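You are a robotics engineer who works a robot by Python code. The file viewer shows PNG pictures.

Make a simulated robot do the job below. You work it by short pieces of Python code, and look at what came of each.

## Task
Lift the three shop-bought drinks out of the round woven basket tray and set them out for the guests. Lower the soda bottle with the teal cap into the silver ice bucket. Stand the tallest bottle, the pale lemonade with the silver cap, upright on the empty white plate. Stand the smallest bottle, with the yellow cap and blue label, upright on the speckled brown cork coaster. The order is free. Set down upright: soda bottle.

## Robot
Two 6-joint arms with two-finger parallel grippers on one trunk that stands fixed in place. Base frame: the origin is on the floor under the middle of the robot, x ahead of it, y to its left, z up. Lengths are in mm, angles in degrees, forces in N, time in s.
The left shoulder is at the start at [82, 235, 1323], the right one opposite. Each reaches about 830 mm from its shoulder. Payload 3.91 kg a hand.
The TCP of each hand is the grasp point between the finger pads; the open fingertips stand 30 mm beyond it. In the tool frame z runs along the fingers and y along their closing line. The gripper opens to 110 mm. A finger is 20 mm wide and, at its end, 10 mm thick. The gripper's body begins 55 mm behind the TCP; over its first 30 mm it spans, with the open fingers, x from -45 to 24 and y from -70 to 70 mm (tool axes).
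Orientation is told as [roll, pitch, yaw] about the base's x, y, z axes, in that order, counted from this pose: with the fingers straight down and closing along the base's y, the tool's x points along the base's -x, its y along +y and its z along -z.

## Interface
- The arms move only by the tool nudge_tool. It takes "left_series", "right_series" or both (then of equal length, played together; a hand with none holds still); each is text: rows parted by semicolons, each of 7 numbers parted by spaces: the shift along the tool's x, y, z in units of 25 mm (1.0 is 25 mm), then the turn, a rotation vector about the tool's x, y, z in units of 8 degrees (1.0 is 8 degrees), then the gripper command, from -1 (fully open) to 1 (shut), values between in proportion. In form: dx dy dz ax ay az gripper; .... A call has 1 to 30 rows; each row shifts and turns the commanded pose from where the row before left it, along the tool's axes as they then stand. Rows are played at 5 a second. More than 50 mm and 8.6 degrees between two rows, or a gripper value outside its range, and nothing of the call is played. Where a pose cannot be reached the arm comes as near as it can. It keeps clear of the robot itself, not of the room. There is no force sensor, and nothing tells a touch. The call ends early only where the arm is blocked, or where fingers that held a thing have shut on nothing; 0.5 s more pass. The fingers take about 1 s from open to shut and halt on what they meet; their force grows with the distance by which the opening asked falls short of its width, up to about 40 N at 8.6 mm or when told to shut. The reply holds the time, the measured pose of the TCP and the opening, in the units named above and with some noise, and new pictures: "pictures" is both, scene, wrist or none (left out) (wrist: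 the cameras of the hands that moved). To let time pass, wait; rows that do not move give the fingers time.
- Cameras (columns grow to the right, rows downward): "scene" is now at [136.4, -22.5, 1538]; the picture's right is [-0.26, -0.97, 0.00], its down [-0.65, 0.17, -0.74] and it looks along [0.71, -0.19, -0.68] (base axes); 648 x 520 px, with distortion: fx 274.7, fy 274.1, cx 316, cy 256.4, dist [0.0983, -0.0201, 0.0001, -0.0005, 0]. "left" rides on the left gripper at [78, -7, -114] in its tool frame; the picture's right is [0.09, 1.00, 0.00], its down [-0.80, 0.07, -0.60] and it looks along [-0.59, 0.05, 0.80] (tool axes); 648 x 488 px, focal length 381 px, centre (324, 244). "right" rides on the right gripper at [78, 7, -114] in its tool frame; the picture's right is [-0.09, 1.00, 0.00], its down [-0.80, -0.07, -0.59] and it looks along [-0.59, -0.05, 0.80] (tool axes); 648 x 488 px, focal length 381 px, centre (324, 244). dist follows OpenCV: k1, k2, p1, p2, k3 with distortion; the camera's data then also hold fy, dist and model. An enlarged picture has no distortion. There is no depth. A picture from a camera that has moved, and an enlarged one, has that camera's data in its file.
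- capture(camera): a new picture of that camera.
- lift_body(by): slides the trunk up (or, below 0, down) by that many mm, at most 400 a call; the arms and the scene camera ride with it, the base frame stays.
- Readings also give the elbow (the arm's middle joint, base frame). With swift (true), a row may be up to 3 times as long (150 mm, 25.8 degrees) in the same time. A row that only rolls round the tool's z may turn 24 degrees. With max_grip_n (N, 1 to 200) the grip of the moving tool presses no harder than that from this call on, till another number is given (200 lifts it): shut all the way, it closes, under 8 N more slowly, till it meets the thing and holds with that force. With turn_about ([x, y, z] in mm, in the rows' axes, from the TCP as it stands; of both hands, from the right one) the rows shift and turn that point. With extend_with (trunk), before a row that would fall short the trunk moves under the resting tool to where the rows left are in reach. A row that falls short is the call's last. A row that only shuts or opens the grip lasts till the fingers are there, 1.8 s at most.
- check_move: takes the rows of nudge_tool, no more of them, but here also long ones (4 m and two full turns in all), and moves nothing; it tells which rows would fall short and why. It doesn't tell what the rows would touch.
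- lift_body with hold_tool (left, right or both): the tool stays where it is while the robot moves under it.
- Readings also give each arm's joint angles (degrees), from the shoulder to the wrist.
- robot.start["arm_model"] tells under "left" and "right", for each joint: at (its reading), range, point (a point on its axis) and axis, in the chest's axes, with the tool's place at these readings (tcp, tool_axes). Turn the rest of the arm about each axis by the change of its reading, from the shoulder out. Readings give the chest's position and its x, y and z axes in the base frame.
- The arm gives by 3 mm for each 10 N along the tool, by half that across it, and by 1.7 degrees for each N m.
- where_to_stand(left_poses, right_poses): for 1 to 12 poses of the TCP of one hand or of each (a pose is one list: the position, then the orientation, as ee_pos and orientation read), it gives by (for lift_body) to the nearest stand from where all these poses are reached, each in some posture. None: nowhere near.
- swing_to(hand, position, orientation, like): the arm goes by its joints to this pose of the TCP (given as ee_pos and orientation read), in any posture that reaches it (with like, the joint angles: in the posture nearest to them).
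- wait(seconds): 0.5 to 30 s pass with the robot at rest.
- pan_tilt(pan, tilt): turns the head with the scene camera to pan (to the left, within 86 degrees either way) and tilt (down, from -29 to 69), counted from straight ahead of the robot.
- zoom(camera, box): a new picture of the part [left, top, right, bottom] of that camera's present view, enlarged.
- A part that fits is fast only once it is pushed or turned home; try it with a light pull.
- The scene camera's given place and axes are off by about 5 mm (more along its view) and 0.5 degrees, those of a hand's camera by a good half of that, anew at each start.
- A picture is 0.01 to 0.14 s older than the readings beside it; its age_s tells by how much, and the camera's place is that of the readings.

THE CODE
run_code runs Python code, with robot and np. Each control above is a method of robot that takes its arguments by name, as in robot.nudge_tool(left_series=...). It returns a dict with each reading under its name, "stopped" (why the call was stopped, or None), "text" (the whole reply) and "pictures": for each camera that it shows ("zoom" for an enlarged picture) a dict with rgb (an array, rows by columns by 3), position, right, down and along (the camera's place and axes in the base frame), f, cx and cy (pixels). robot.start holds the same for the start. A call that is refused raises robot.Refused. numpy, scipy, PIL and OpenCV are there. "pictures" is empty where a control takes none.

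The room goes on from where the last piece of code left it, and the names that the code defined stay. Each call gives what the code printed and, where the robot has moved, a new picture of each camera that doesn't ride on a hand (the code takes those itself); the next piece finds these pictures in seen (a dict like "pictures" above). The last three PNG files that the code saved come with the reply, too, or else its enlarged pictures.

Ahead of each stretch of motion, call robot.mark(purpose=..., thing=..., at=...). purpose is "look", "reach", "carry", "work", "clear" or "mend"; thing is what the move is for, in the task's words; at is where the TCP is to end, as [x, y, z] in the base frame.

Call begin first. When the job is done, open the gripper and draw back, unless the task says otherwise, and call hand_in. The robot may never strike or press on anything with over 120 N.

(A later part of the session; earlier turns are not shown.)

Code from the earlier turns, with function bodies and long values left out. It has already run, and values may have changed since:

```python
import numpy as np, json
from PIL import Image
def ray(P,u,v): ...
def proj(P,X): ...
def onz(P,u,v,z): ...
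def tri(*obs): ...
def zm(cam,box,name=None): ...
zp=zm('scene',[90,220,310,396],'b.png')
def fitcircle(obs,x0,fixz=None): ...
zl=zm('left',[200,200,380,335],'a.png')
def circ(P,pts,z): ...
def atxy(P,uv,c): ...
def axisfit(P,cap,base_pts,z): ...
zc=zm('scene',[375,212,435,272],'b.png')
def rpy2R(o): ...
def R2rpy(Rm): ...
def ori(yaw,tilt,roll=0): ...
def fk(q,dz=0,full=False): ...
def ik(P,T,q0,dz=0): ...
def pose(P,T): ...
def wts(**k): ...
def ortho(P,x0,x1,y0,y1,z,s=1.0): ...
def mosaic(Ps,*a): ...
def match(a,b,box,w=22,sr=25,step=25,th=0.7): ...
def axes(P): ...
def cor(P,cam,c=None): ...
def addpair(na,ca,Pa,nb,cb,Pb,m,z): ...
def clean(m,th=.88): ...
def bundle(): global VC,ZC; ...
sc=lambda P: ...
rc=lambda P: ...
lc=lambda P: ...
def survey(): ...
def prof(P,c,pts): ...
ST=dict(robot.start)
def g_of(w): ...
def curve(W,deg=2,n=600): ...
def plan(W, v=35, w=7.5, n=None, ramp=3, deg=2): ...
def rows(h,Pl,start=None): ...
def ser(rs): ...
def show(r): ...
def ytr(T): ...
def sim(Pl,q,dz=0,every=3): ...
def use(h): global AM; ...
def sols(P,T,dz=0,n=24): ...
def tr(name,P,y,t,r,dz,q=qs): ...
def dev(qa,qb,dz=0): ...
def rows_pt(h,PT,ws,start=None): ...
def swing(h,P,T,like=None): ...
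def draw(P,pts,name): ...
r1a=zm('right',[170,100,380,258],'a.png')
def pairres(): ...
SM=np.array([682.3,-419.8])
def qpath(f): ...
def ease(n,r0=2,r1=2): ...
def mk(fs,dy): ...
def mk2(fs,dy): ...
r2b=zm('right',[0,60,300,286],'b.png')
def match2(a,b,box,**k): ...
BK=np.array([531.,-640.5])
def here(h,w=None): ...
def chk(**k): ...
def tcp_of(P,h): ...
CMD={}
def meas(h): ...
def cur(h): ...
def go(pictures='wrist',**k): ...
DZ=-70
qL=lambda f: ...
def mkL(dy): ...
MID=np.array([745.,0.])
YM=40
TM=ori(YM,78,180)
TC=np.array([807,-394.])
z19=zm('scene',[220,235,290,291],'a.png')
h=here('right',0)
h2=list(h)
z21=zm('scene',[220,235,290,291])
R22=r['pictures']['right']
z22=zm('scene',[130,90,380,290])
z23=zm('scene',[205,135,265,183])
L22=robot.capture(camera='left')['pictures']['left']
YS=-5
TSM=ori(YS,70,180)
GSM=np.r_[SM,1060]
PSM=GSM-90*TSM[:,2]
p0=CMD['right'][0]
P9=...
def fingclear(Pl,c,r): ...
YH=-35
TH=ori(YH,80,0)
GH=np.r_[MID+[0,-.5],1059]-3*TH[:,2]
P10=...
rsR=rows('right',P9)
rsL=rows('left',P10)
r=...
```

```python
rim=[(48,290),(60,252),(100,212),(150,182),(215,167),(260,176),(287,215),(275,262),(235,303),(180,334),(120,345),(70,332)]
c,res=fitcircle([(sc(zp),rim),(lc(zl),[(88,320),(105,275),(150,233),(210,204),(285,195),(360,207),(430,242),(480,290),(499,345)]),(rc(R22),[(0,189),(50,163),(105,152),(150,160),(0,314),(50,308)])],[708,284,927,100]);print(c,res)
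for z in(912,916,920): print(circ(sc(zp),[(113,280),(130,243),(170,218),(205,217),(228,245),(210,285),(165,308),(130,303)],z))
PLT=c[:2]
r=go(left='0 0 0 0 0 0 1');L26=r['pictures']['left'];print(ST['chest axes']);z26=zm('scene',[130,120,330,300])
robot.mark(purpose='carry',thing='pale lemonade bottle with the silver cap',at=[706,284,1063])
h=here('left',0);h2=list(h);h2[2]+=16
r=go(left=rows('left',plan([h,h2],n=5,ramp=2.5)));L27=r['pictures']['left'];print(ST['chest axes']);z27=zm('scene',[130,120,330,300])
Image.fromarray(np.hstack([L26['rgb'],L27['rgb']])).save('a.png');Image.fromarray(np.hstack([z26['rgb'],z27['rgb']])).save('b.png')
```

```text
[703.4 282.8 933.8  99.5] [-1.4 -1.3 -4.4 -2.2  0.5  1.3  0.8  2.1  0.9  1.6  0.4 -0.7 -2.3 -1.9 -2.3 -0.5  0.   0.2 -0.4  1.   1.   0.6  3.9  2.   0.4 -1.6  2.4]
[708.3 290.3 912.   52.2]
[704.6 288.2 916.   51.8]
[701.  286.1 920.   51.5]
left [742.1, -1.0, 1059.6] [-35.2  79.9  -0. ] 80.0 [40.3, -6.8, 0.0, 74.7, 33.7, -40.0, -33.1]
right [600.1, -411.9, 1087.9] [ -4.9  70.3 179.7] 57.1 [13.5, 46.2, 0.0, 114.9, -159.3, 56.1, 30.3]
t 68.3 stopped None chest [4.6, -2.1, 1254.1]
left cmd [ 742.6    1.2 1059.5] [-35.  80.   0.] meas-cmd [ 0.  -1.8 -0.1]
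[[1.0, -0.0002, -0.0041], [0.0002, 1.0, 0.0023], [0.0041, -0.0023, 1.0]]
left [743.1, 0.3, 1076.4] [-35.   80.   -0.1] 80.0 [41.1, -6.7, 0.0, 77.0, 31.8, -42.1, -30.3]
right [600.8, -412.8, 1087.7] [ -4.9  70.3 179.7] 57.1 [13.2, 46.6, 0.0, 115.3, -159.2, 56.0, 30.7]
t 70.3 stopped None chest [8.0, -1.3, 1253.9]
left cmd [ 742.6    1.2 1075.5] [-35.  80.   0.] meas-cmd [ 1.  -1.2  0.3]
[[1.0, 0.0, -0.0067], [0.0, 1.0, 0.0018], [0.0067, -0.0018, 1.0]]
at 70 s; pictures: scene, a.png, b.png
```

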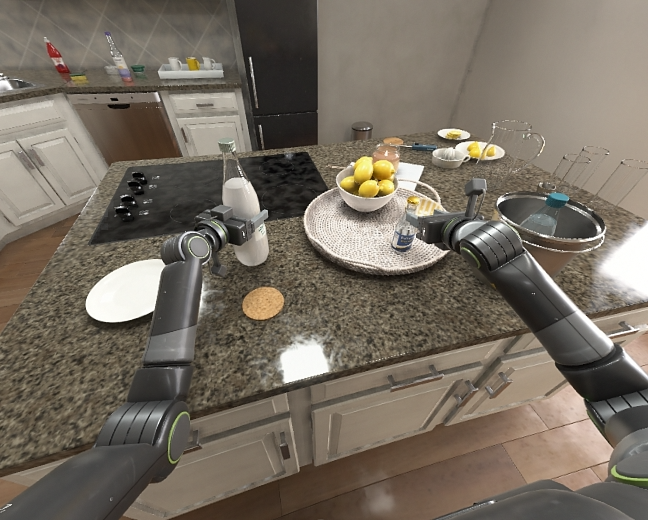

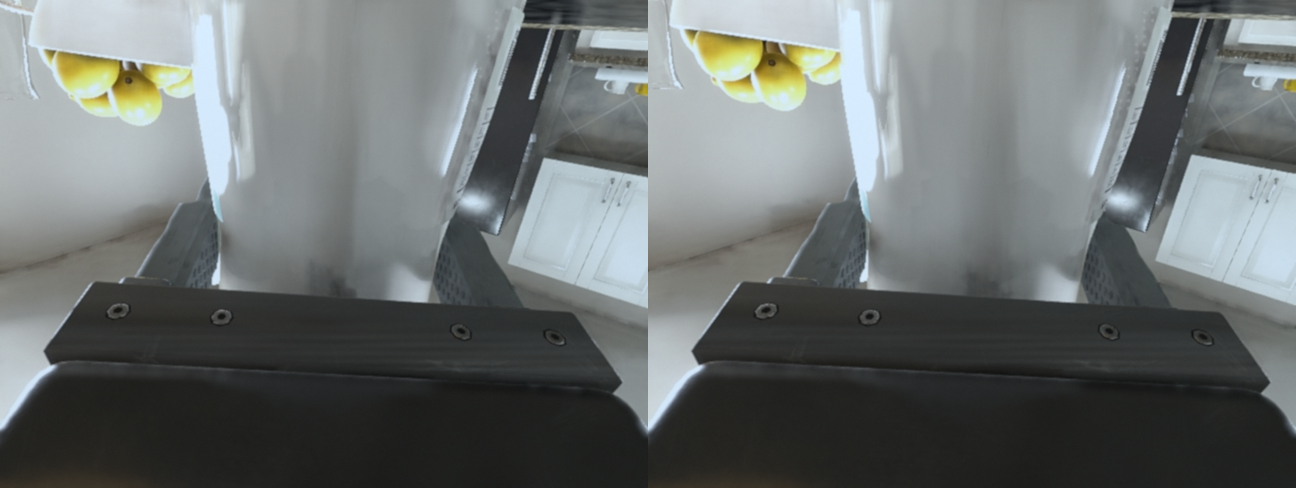

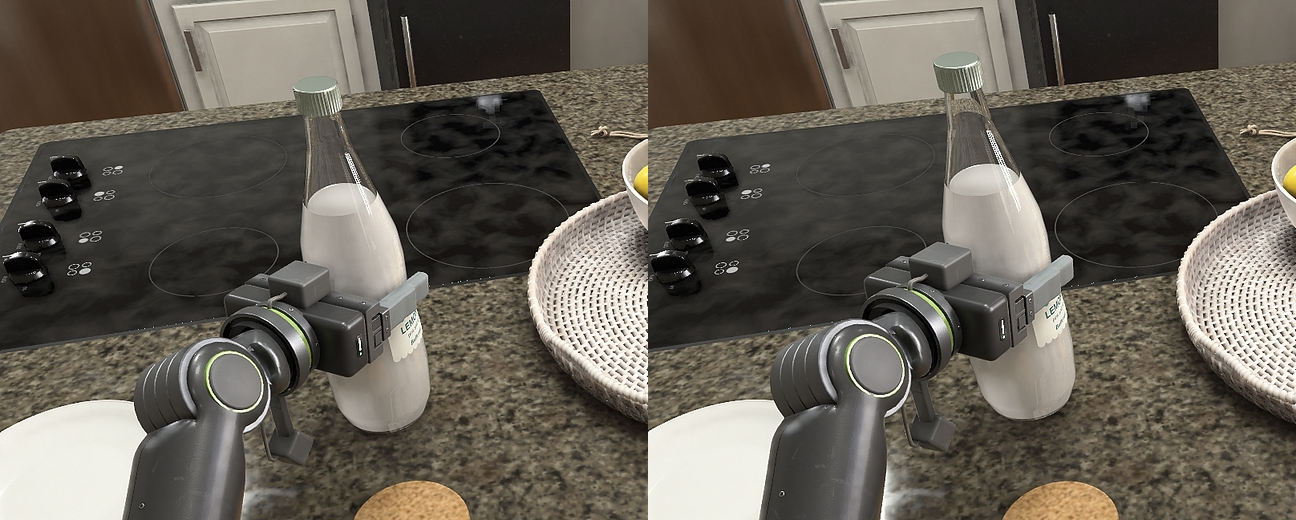

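```python
PLT=np.array([706.5,285.5]);YP=-15;TP=ori(YP,80,0);GP=np.r_[PLT,1063]-3*TP[:,2]
P11=plan([here('left',0),[738,40,1118,-33,80,0,0],[GP[0]+3,GP[1]-25,1122,YP-2,80,0,0],[GP[0],GP[1],1105,YP,80,0,0],[GP[0],GP[1],1070,YP,80,0,0]],v=20,w=4,ramp=4)
P11=np.vstack([P11[:-2]]+[[GP[0],GP[1],z,YP,80,0,0] for z in (1081,1073,1068,1064.8,1063.2)])
print('rim clearance',min(max(abs(np.hypot(*(c[:2]-PLT))-100)-48,c[2]-149-933) for c in P11))
rs=rows('left',P11)
if chk(left=rs):
    r=go(left=rs);L28=r['pictures']['left'];print(ST['chest axes'])
    z28=zm('scene',[60,230,200,342],'a.png');z29=zm('scene',[0,130,250,330],'b.png')
    Image.fromarray(np.hstack([L27['rgb'],L28['rgb']])).save('c.png')
```

```text
rim clearance 34.911857964727915
[24] every row is in reach
left [703.3, 286.2, 1067.7] [-14.9  80.3   0.2] 80.0 [25.8, 24.1, 0.0, 94.3, 35.8, -38.7, -8.6]
right [599.3, -411.2, 1088.6] [ -5.   70.3 179.7] 57.1 [13.2, 46.5, 0.0, 115.0, -159.1, 55.8, 30.5]
t 75.4 stopped None chest [6.2, -0.2, 1254.9]
left cmd [ 703.6  286.3 1063.2] [-15.  80.  -0.] meas-cmd [-0.3  0.3  3.5]
[[1.0, 0.0, -0.005], [0.0, 1.0, 0.0001], [0.005, -0.0001, 1.0]]
at 75 s; pictures: scene, a.png, b.png, c.png
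```

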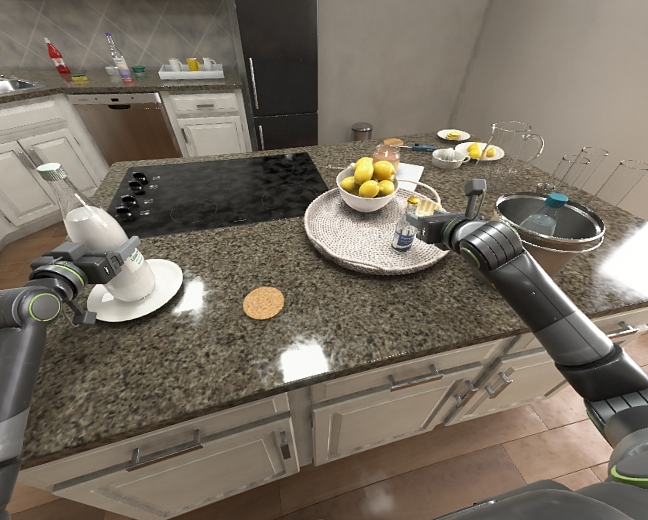

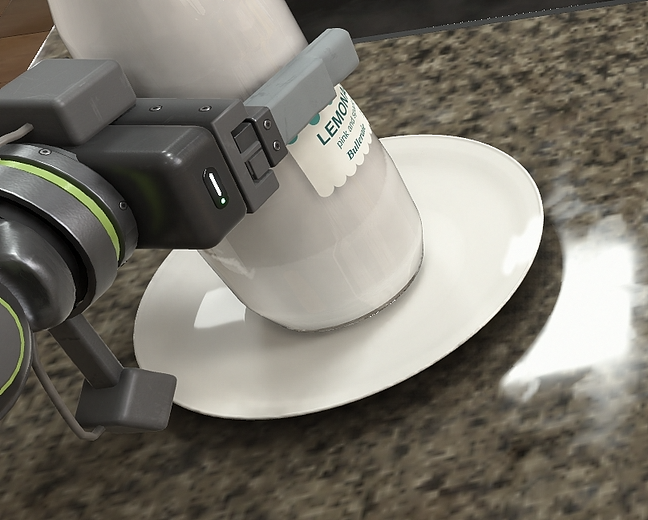

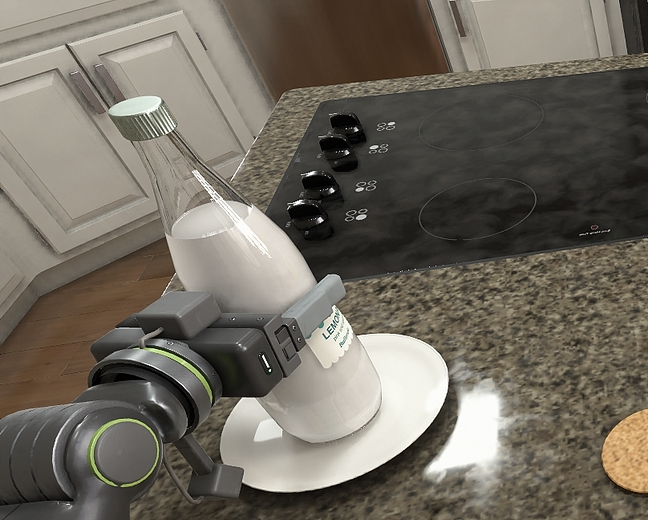

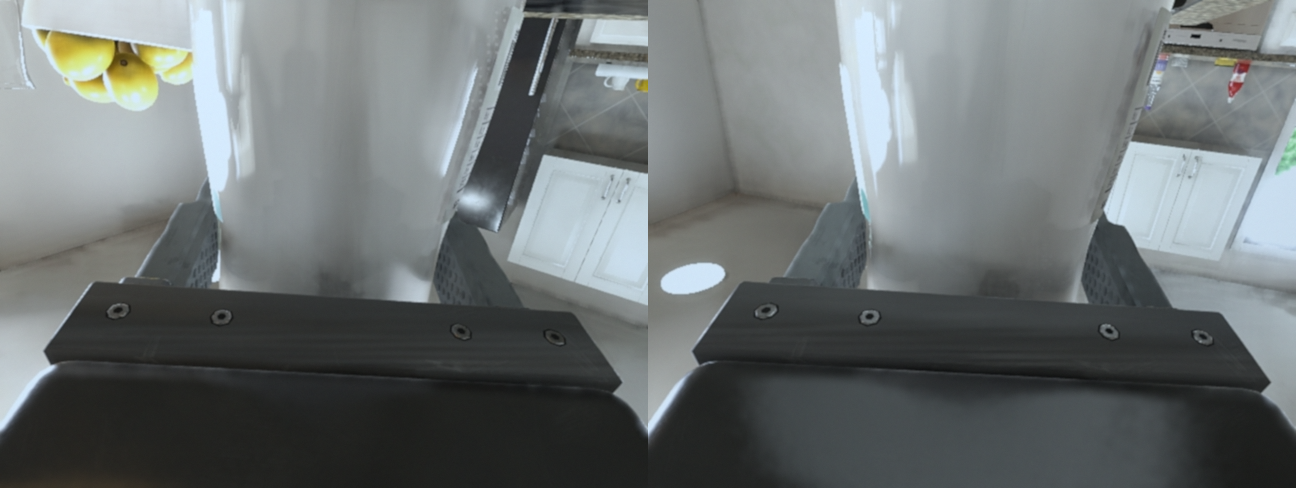

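```python
RET=GP-150*TP[:,2]+[0,0,15]
robot.mark(purpose='clear',thing='pale lemonade bottle with the silver cap',at=[float(v) for v in RET])
r=go(left='0 0 0 0 0 0 -1');L30=r['pictures']['left'];Image.fromarray(L30['rgb']).save('a.png')
z30=zm('scene',[0,130,250,330]);draw(sc(z30),[[*PLT,1239],[*PLT,917]],'b.png')
z31=zm('right',[230,50,410,300],'c.png')
```

```text
left [703.4, 285.8, 1061.1] [-15.   80.   -0.1] 109.8 [25.8, 23.7, 0.0, 93.4, 36.2, -38.3, -9.1]
right [598.9, -412.0, 1088.3] [ -4.9  70.3 179.7] 57.1 [13.4, 46.3, 0.0, 114.7, -159.1, 55.8, 30.3]
t 76.8 stopped None chest [5.7, -1.1, 1253.3]
left cmd [ 703.6  286.3 1063.2] [-15.  80.  -0.] meas-cmd [ 0.4 -0.3 -1.7]
at 77 s; pictures: scene, a.png, b.png, c.png
```

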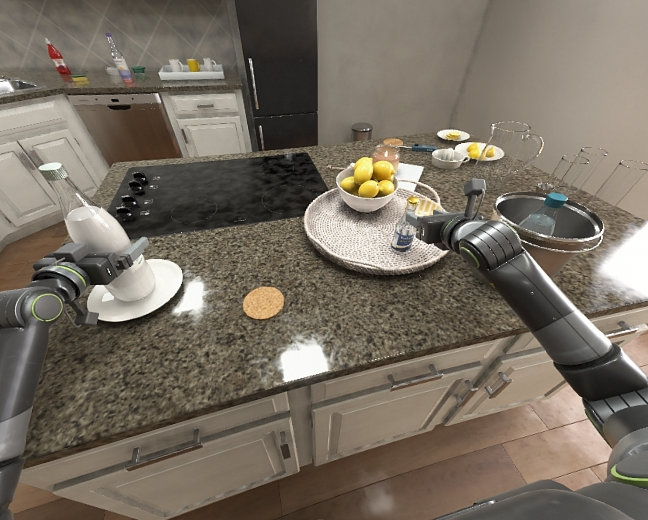

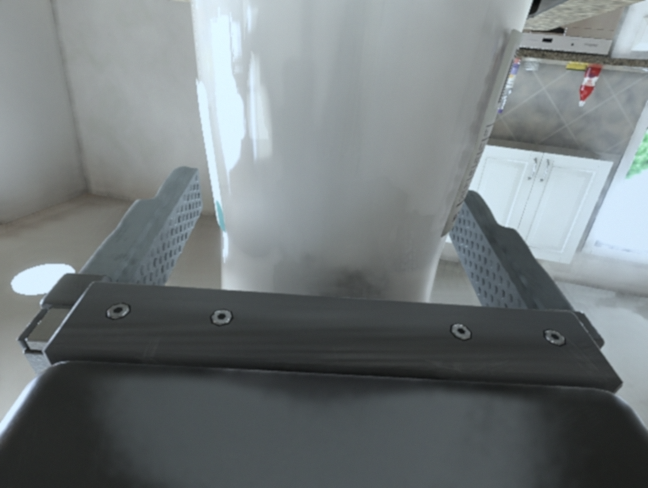

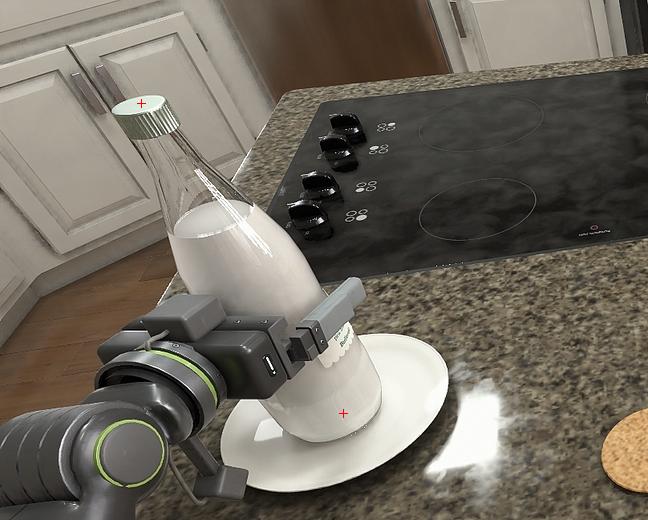

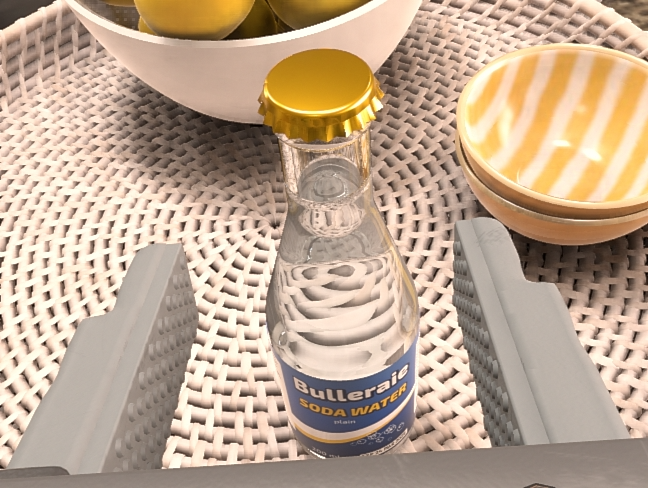

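```python
P12=plan([here('left',110),[*RET,YP,80,0,110]],v=24,ramp=3)
rs=rows('left',P12)
if chk(left=rs): r=go(left=rs)
X,e=tri((sc(zc),341,87),(rc(r1a),519,260),(rc(r2b),148,223),(rc(z31),320,82));print(X,e,onz(rc(z31),320,82,1084.5))
prof(rc(z31),X[:2],[(278,145),(370,135),(285,195),(372,190),(282,230),(385,225)])
CMD['right']=meas('right')
SM=X[:2];GSM=np.r_[SM,1061]
rs=rows('right',plan([here('right',56),[*GSM,YS,70,180,56]],v=18,ramp=3))
if chk(right=rs) and max(e)<3:
    robot.mark(purpose='reach',thing='smallest bottle with the yellow cap and blue label',at=[float(v) for v in GSM])
    r=go(right=rs);R32=r['pictures']['right'];draw(rc(R32),[[*SM,1084.5],[*SM,1061]],'a.png')
```

```text
[10] every row is in reach
left [561.8, 322.4, 1104.5] [-14.9  80.   -0.2] 109.8 [7.3, 44.2, 0.0, 122.9, 33.3, -41.0, 17.2]
right [598.8, -411.5, 1088.7] [ -5.   70.4 179.7] 57.1 [13.5, 46.2, 0.0, 114.5, -159.1, 55.8, 30.1]
t 79.1 stopped None chest [3.7, -0.6, 1254.2]
left cmd [ 561.   324.5 1104.6] [-15.  80.  -0.] meas-cmd [ 1.3 -1.  -0.4]
[ 682.3254171  -420.67159367 1085.47956466] [1.2, 0.8, 0.9, 1.9] [ 686.01463944 -422.24383282 1084.5       ]
   (278, 145) z 1070.2 r 11.6
   (370, 135) z 1070.1 r 13.2
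   (285, 195) z 1052.6 r 12.1
   (372, 190) z 1050.8 r 13.1
   (282, 230) z 1039.4 r 14.7
   (385, 225) z 1036.9 r 16.6
[8] every row is in reach
left [561.5, 322.6, 1104.7] [-14.9  80.1  -0.1] 109.8 [7.2, 44.4, 0.0, 123.1, 33.3, -40.9, 17.3]
right [681.5, -422.8, 1065.6] [  -4.9   70.2 -179.8] 57.1 [23.8, 37.7, 0.0, 95.1, -158.0, 48.7, 17.7]
t 81.7 stopped None chest [4.3, 0.2, 1253.5]
right cmd [ 682.3 -420.7 1061. ] [  -5.   70. -180.] meas-cmd [-0.6 -1.7  3.9]
at 82 s; pictures: scene, a.png
```

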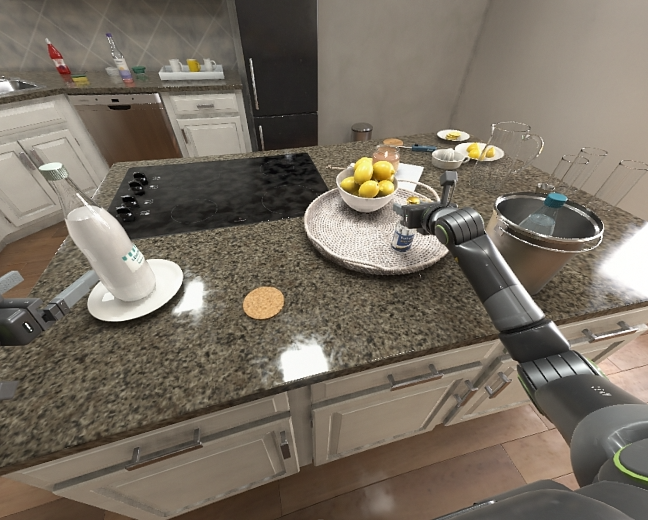

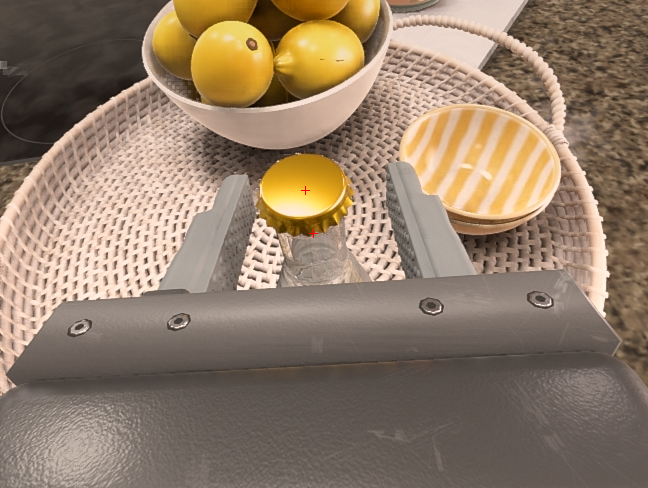

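```python
CMD['right']=meas('right')
rs=rows('right',plan([here('right',0),[*GSM,YS,70,180,0]],n=1,ramp=1))+[np.array([0,0,0,0,0,0,1.])]*3
r=go(right=rs);R33=r['pictures']['right'];Image.fromarray(R33['rgb']).save('a.png');print(ST['chest axes'])
z33=zm('scene',[225,270,305,334],'b.png')
```

```text
left [561.6, 322.6, 1104.7] [-14.8  79.9  -0.1] 109.8 [7.2, 44.4, 0.0, 123.1, 33.3, -40.9, 17.3]
right [681.6, -419.6, 1059.7] [  -5.    70.1 -180. ] 24.3 [23.7, 37.1, 0.0, 94.9, -158.5, 48.5, 17.4]
t 82.6 stopped None chest [4.4, 0.3, 1253.5]
right cmd [ 682.3 -420.7 1061. ] [ -5.  70. 180.] meas-cmd [-1.1  0.7 -0.2]
[[1.0, 0.0, -0.0036], [0.0, 1.0, 0.0], [0.0036, 0.0, 1.0]]
at 83 s; pictures: scene, a.png, b.png
```

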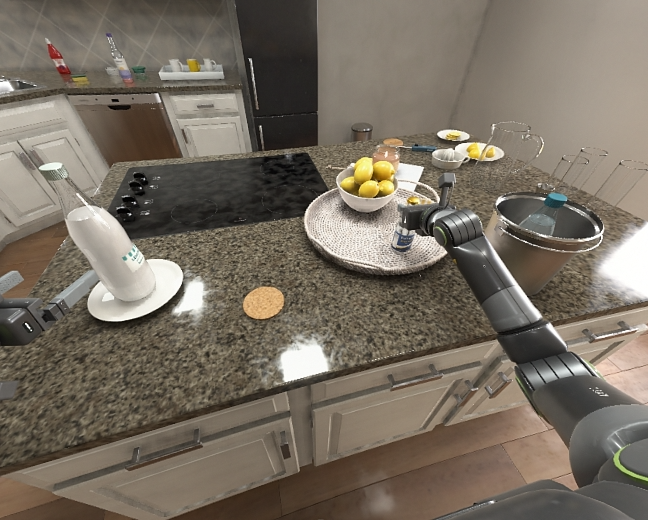

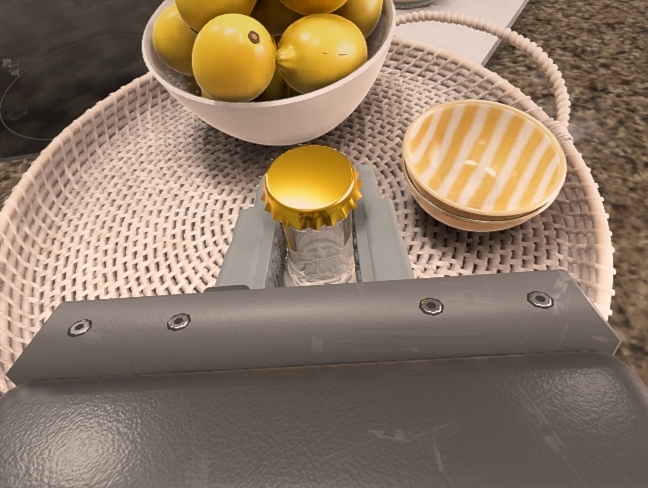

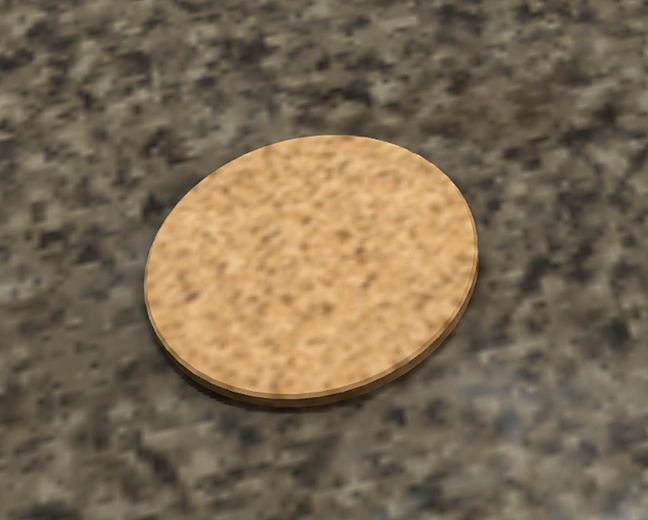

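```python
print(circ(sc(z33),[(145,283),(165,220),(230,162),(335,135),(420,158),(476,235),(455,312),(380,374),(280,395),(190,370)],916))
CO=np.array([589.3,-6.]);YC=50
P13=plan([here('right',0),[680,-418,1175,-4,70,180,0],[645,-290,1180,16,70,180,0],[CO[0]+2,CO[1]-20,1165,YC-3,70,180,0],[*CO,1115,YC,70,180,0],[*CO,1064,YC,70,180,0]],v=27,w=5,ramp=4)
P13=np.vstack([P13[:-2]]+[[*CO,z,YC,70,180,0] for z in (1077,1067,1061.5,1058.5,1057)])
use('right');sim(P13,np.array(ST['right_joint angles']),DZ,every=3)
print('handle clearance',min(max(abs(np.hypot(*(c[:2]-TC))-232)-28-18,c[2]-144-1000) for c in P13))
rs=rows('right',P13)
if chk(right=rs):
    robot.mark(purpose='carry',thing='smallest bottle with the yellow cap and blue label',at=[589,-6,1057])
    r=go(right=rs);R34=r['pictures']['right'];Image.fromarray(np.hstack([R33['rgb'],R34['rgb']])).save('a.png');print(ST['chest axes'])
    z34=zm('scene',[190,205,350,333],'b.png')
```

```text
[589.1  -6.2 916.   49.6]
0 [ 682. -421. 1061.   -5.   70.  180.] [  24.   37.    0.   94. -159.   49.   17.] 0.0 step 1.0 elbow [ 240. -435. 1010.]
3 [ 681. -419. 1091.   -5.   70.  180.] [  26.   39.    0.   96. -157.   53.   18.] 0.0 step 2.0 elbow [ 248. -444. 1022.]
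6 [ 673. -393. 1160.   -0.   70.  180.] [  32.   42.    0.  102. -150.   62.   18.] 0.0 step 3.0 elbow [ 270. -457. 1053.]
9 [ 654. -321. 1178.   11.   70.  180.] [  34.   39.    0.  109. -144.   67.   12.] 0.0 step 2.0 elbow [ 283. -438. 1045.]
12 [ 636. -244. 1177.   21.   70.  180.] [  35.   30.    0.  114. -142.   72.    6.] 0.0 step 3.0 elbow [ 299. -392. 1022.]
15 [ 620. -167. 1173.   30.   70.  180.] [  36.   18.    0.  116. -143.   78.   -1.] 0.0 step 4.0 elbow [ 313. -326. 1000.]
18 [ 604.  -89. 1166.   40.   70.  180.] [  37.    6.    0.  116. -145.   83.  -10.] 0.0 step 4.0 elbow [ 316. -248.  987.]
21 [ 590.  -17. 1142.   48.   70.  180.] [  35.   -7.    0.  112. -147.   84.  -22.] 0.0 step 4.0 elbow [ 295. -175.  977.]
24 [ 589.   -6. 1077.   50.   70.  180.] [  27.  -10.    0.  108. -147.   77.  -32.] 0.0 step 2.0 elbow [ 253. -161.  954.]
27 [ 589.   -6. 1062.   50.   70.  180.] [  26.  -11.    0.  107. -146.   75.  -34.] 0.0 step 1.0 elbow [ 244. -160.  950.]
29 [ 589.   -6. 1057.   50.   70.  180.] [  25.  -11.    0.  106. -146.   75.  -35.] 0.0 step 0.0 elbow [ 242. -160.  949.]
handle clearance 28.98171122189683
[29] every row is in reach
left [561.0, 324.2, 1105.1] [-15.   80.2  -0.2] 109.8 [7.2, 44.3, 0.0, 123.2, 33.2, -41.1, 17.3]
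right [588.5, -2.3, 1056.4] [ 49.7  70.1 179.9] 24.3 [24.6, -11.4, 0.0, 107.3, -146.5, 74.6, -35.3]
t 88.7 stopped None chest [4.8, 2.1, 1255.1]
right cmd [ 589.3   -6.  1057. ] [ 50.  70. 180.] meas-cmd [-0.9  3.8 -0.4]
[[1.0, 0.0, -0.0033], [0.0, 1.0, -0.0016], [0.0033, 0.0016, 1.0]]
at 89 s; pictures: scene, a.png, b.png
```

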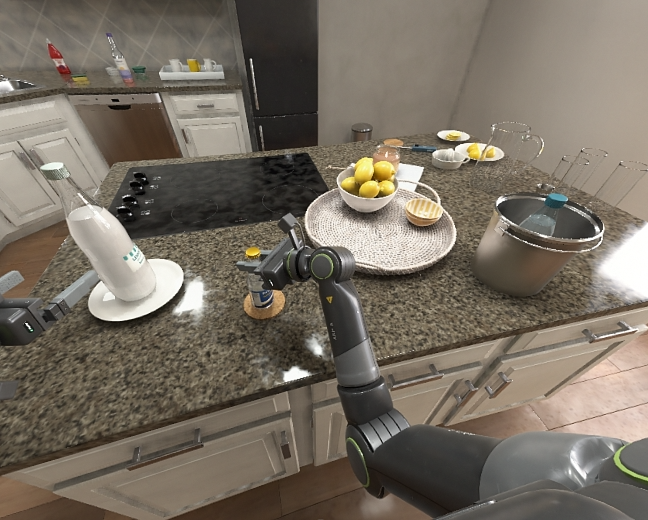

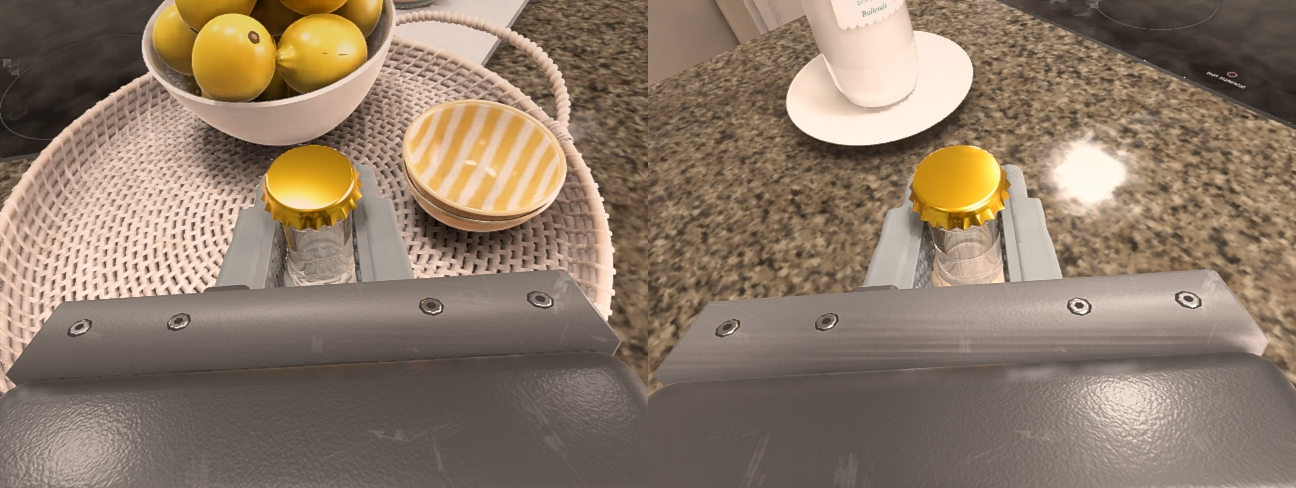

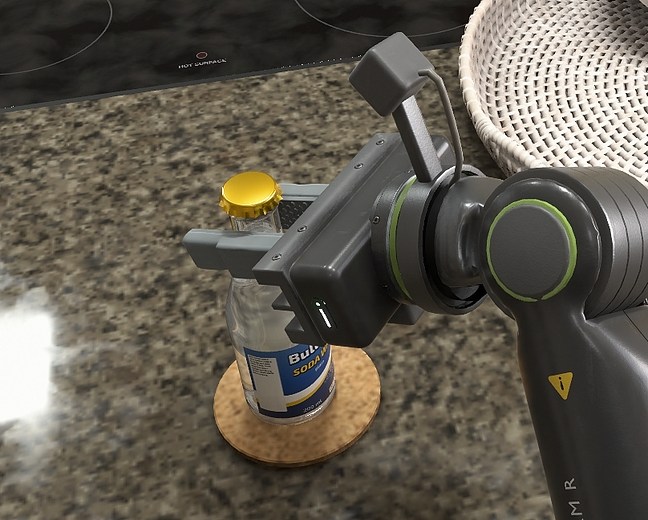

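```python
z35=zm('scene',[225,270,305,334],'a.png')
for z in(916,919,922): print(circ(sc(z34),[(247,398),(260,417),(287,425),(315,418),(333,396)],z))
top,e=tri((sc(z34),250,186),(rc(R34),310,177));print(top,e,meas('right')[0])
TCO=ori(YC,70,180);RET2=np.r_[CO,1057]-125*TCO[:,2]+[10,-10,35]
if top[2]<1084:
    robot.mark(purpose='clear',thing='smallest bottle with the yellow cap and blue label',at=[float(v) for v in RET2])
    r=go(right='0 0 0 0 0 0 -1');R36=r['pictures']['right'];Image.fromarray(R36['rgb']).save('b.png')
    z36=zm('scene',[225,270,305,334],'c.png')
```

```text
[592.6  -3.4 916.   26.6]
[590.1  -3.5 919.   26.4]
[587.7  -3.6 922.   26.3]
[ 587.80140385   -4.28555072 1085.21855378] [0.0, 0.0] [ 588.41960817   -2.22732912 1056.5848706 ]
at 89 s; pictures: a.png
```

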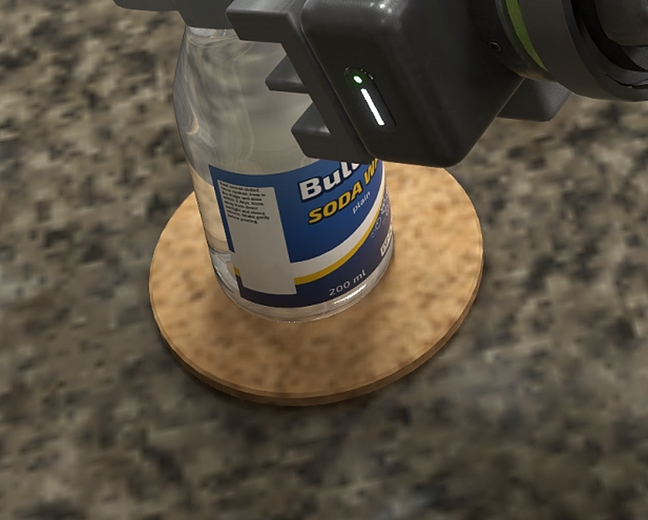

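```python
h=here('right',0);h2=list(h);h2[2]-=1.5
robot.mark(purpose='clear',thing='smallest bottle with the yellow cap and blue label',at=[float(v) for v in RET2])
r=go(right=rows('right',plan([h,h2],n=1,ramp=1))+[np.array([0,0,0,0,0,0,-1.])]);R36=r['pictures']['right'];Image.fromarray(R36['rgb']).save('b.png')
z36=zm('scene',[190,205,350,333],'c.png')
```

```text
left [561.3, 324.2, 1104.9] [-15.   80.1  -0.2] 109.8 [7.3, 44.2, 0.0, 123.1, 33.2, -41.1, 17.3]
right [588.8, -4.6, 1053.0] [  49.9   69.7 -179.9] 109.9 [24.6, -11.0, 0.0, 107.0, -146.1, 74.8, -35.3]
t 90.8 stopped None chest [4.9, 2.0, 1255.1]
right cmd [ 589.3   -6.  1055.5] [ 50.  70. 180.] meas-cmd [-0.   1.9 -2.3]
at 91 s; pictures: scene, b.png, c.png
```

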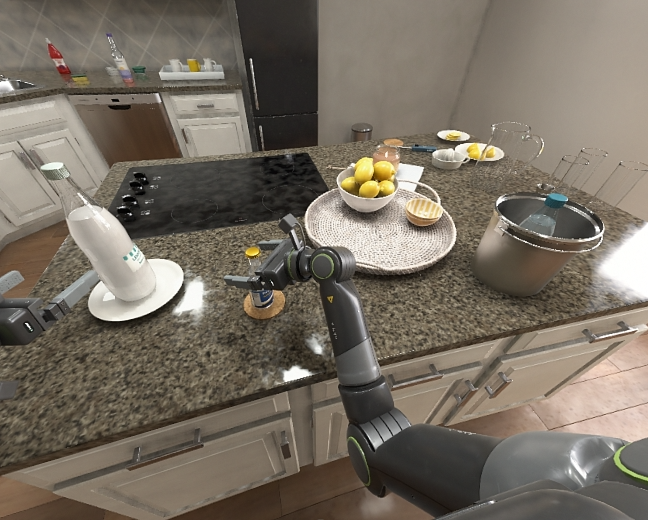

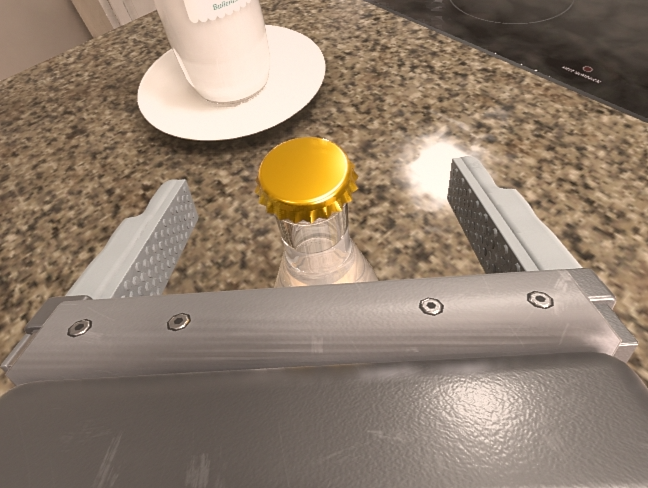

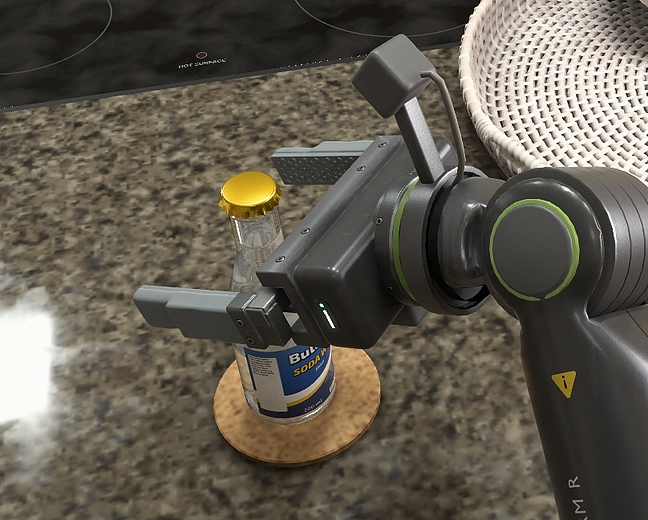

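```python
rs=rows('right',plan([here('right',110),[*RET2,YC,70,180,110]],v=24,ramp=3))
if chk(right=rs):
    r=go(right=rs)
f1=zm('scene',[20,140,320,380]);draw(sc(f1),[[*PLT,1239],[589,-4,1082]],'a.png')
f2=zm('scene',[450,150,640,302]);draw(sc(f2),[[*BK,1141]],'b.png')
f3=zm('scene',[290,115,510,291],'c.png')
```

```text
[9] every row is in reach
left [561.3, 324.0, 1105.0] [-15.   80.2  -0.2] 109.8 [7.2, 44.4, 0.0, 123.0, 33.3, -40.9, 17.3]
right [523.1, -105.4, 1133.7] [  50.2   69.6 -179.8] 109.9 [25.9, 12.7, 0.0, 127.9, -129.2, 83.6, -11.9]
t 92.8 stopped None chest [3.5, 1.1, 1253.7]
right cmd [ 523.8 -106.  1134.7] [ 50.  70. 180.] meas-cmd [-0.6  0.5 -1.2]
at 93 s; pictures: scene, a.png, b.png, c.png
```

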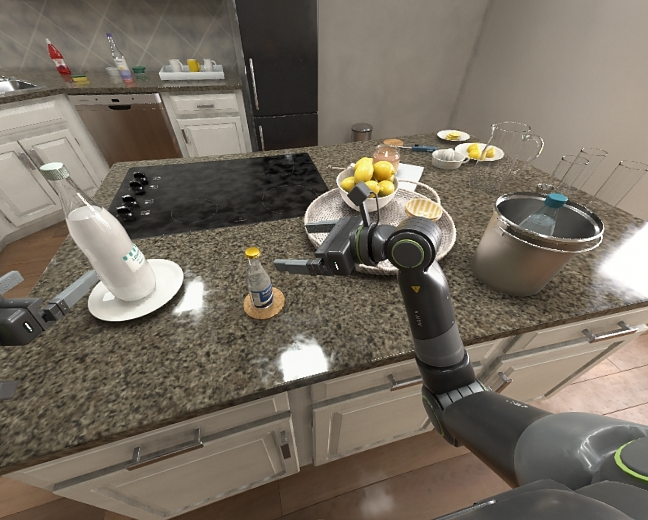

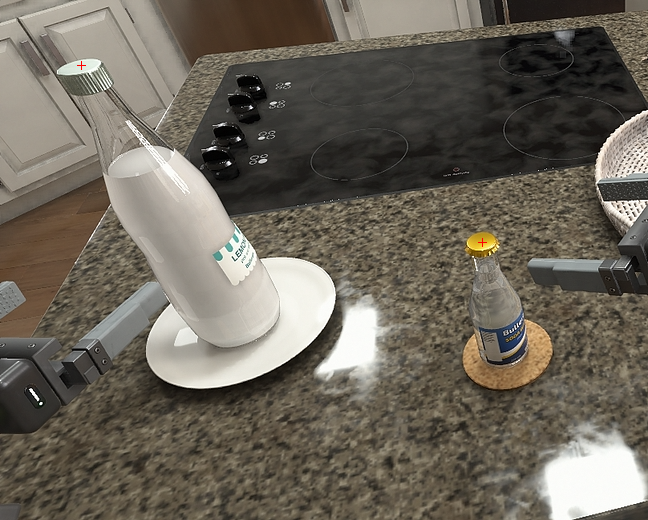

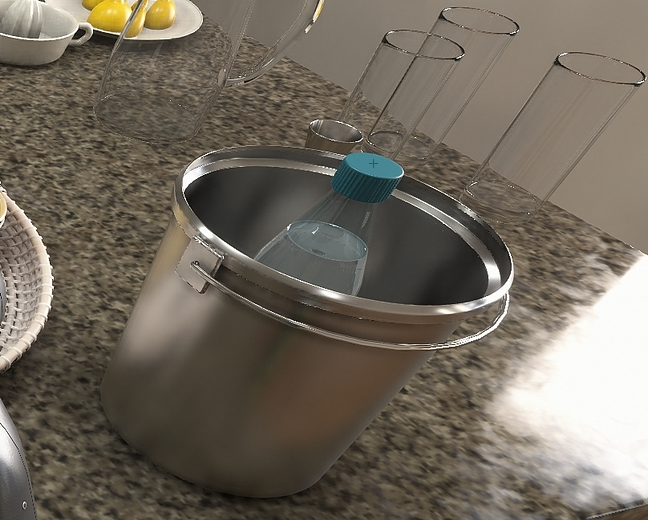

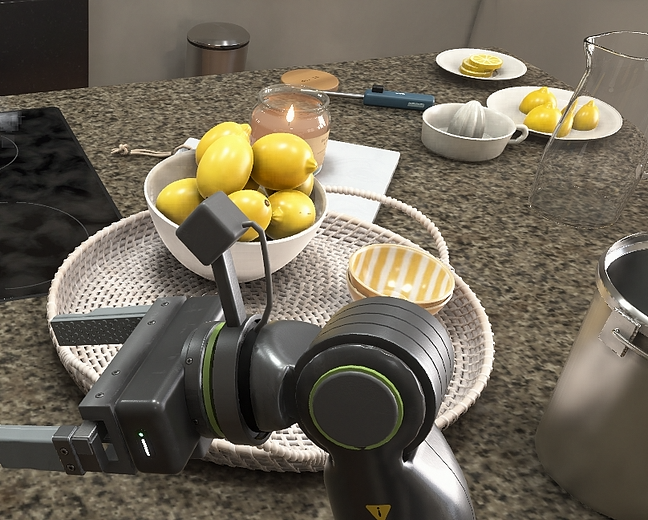

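Request:
hand_in()

```text
Handed in.
```

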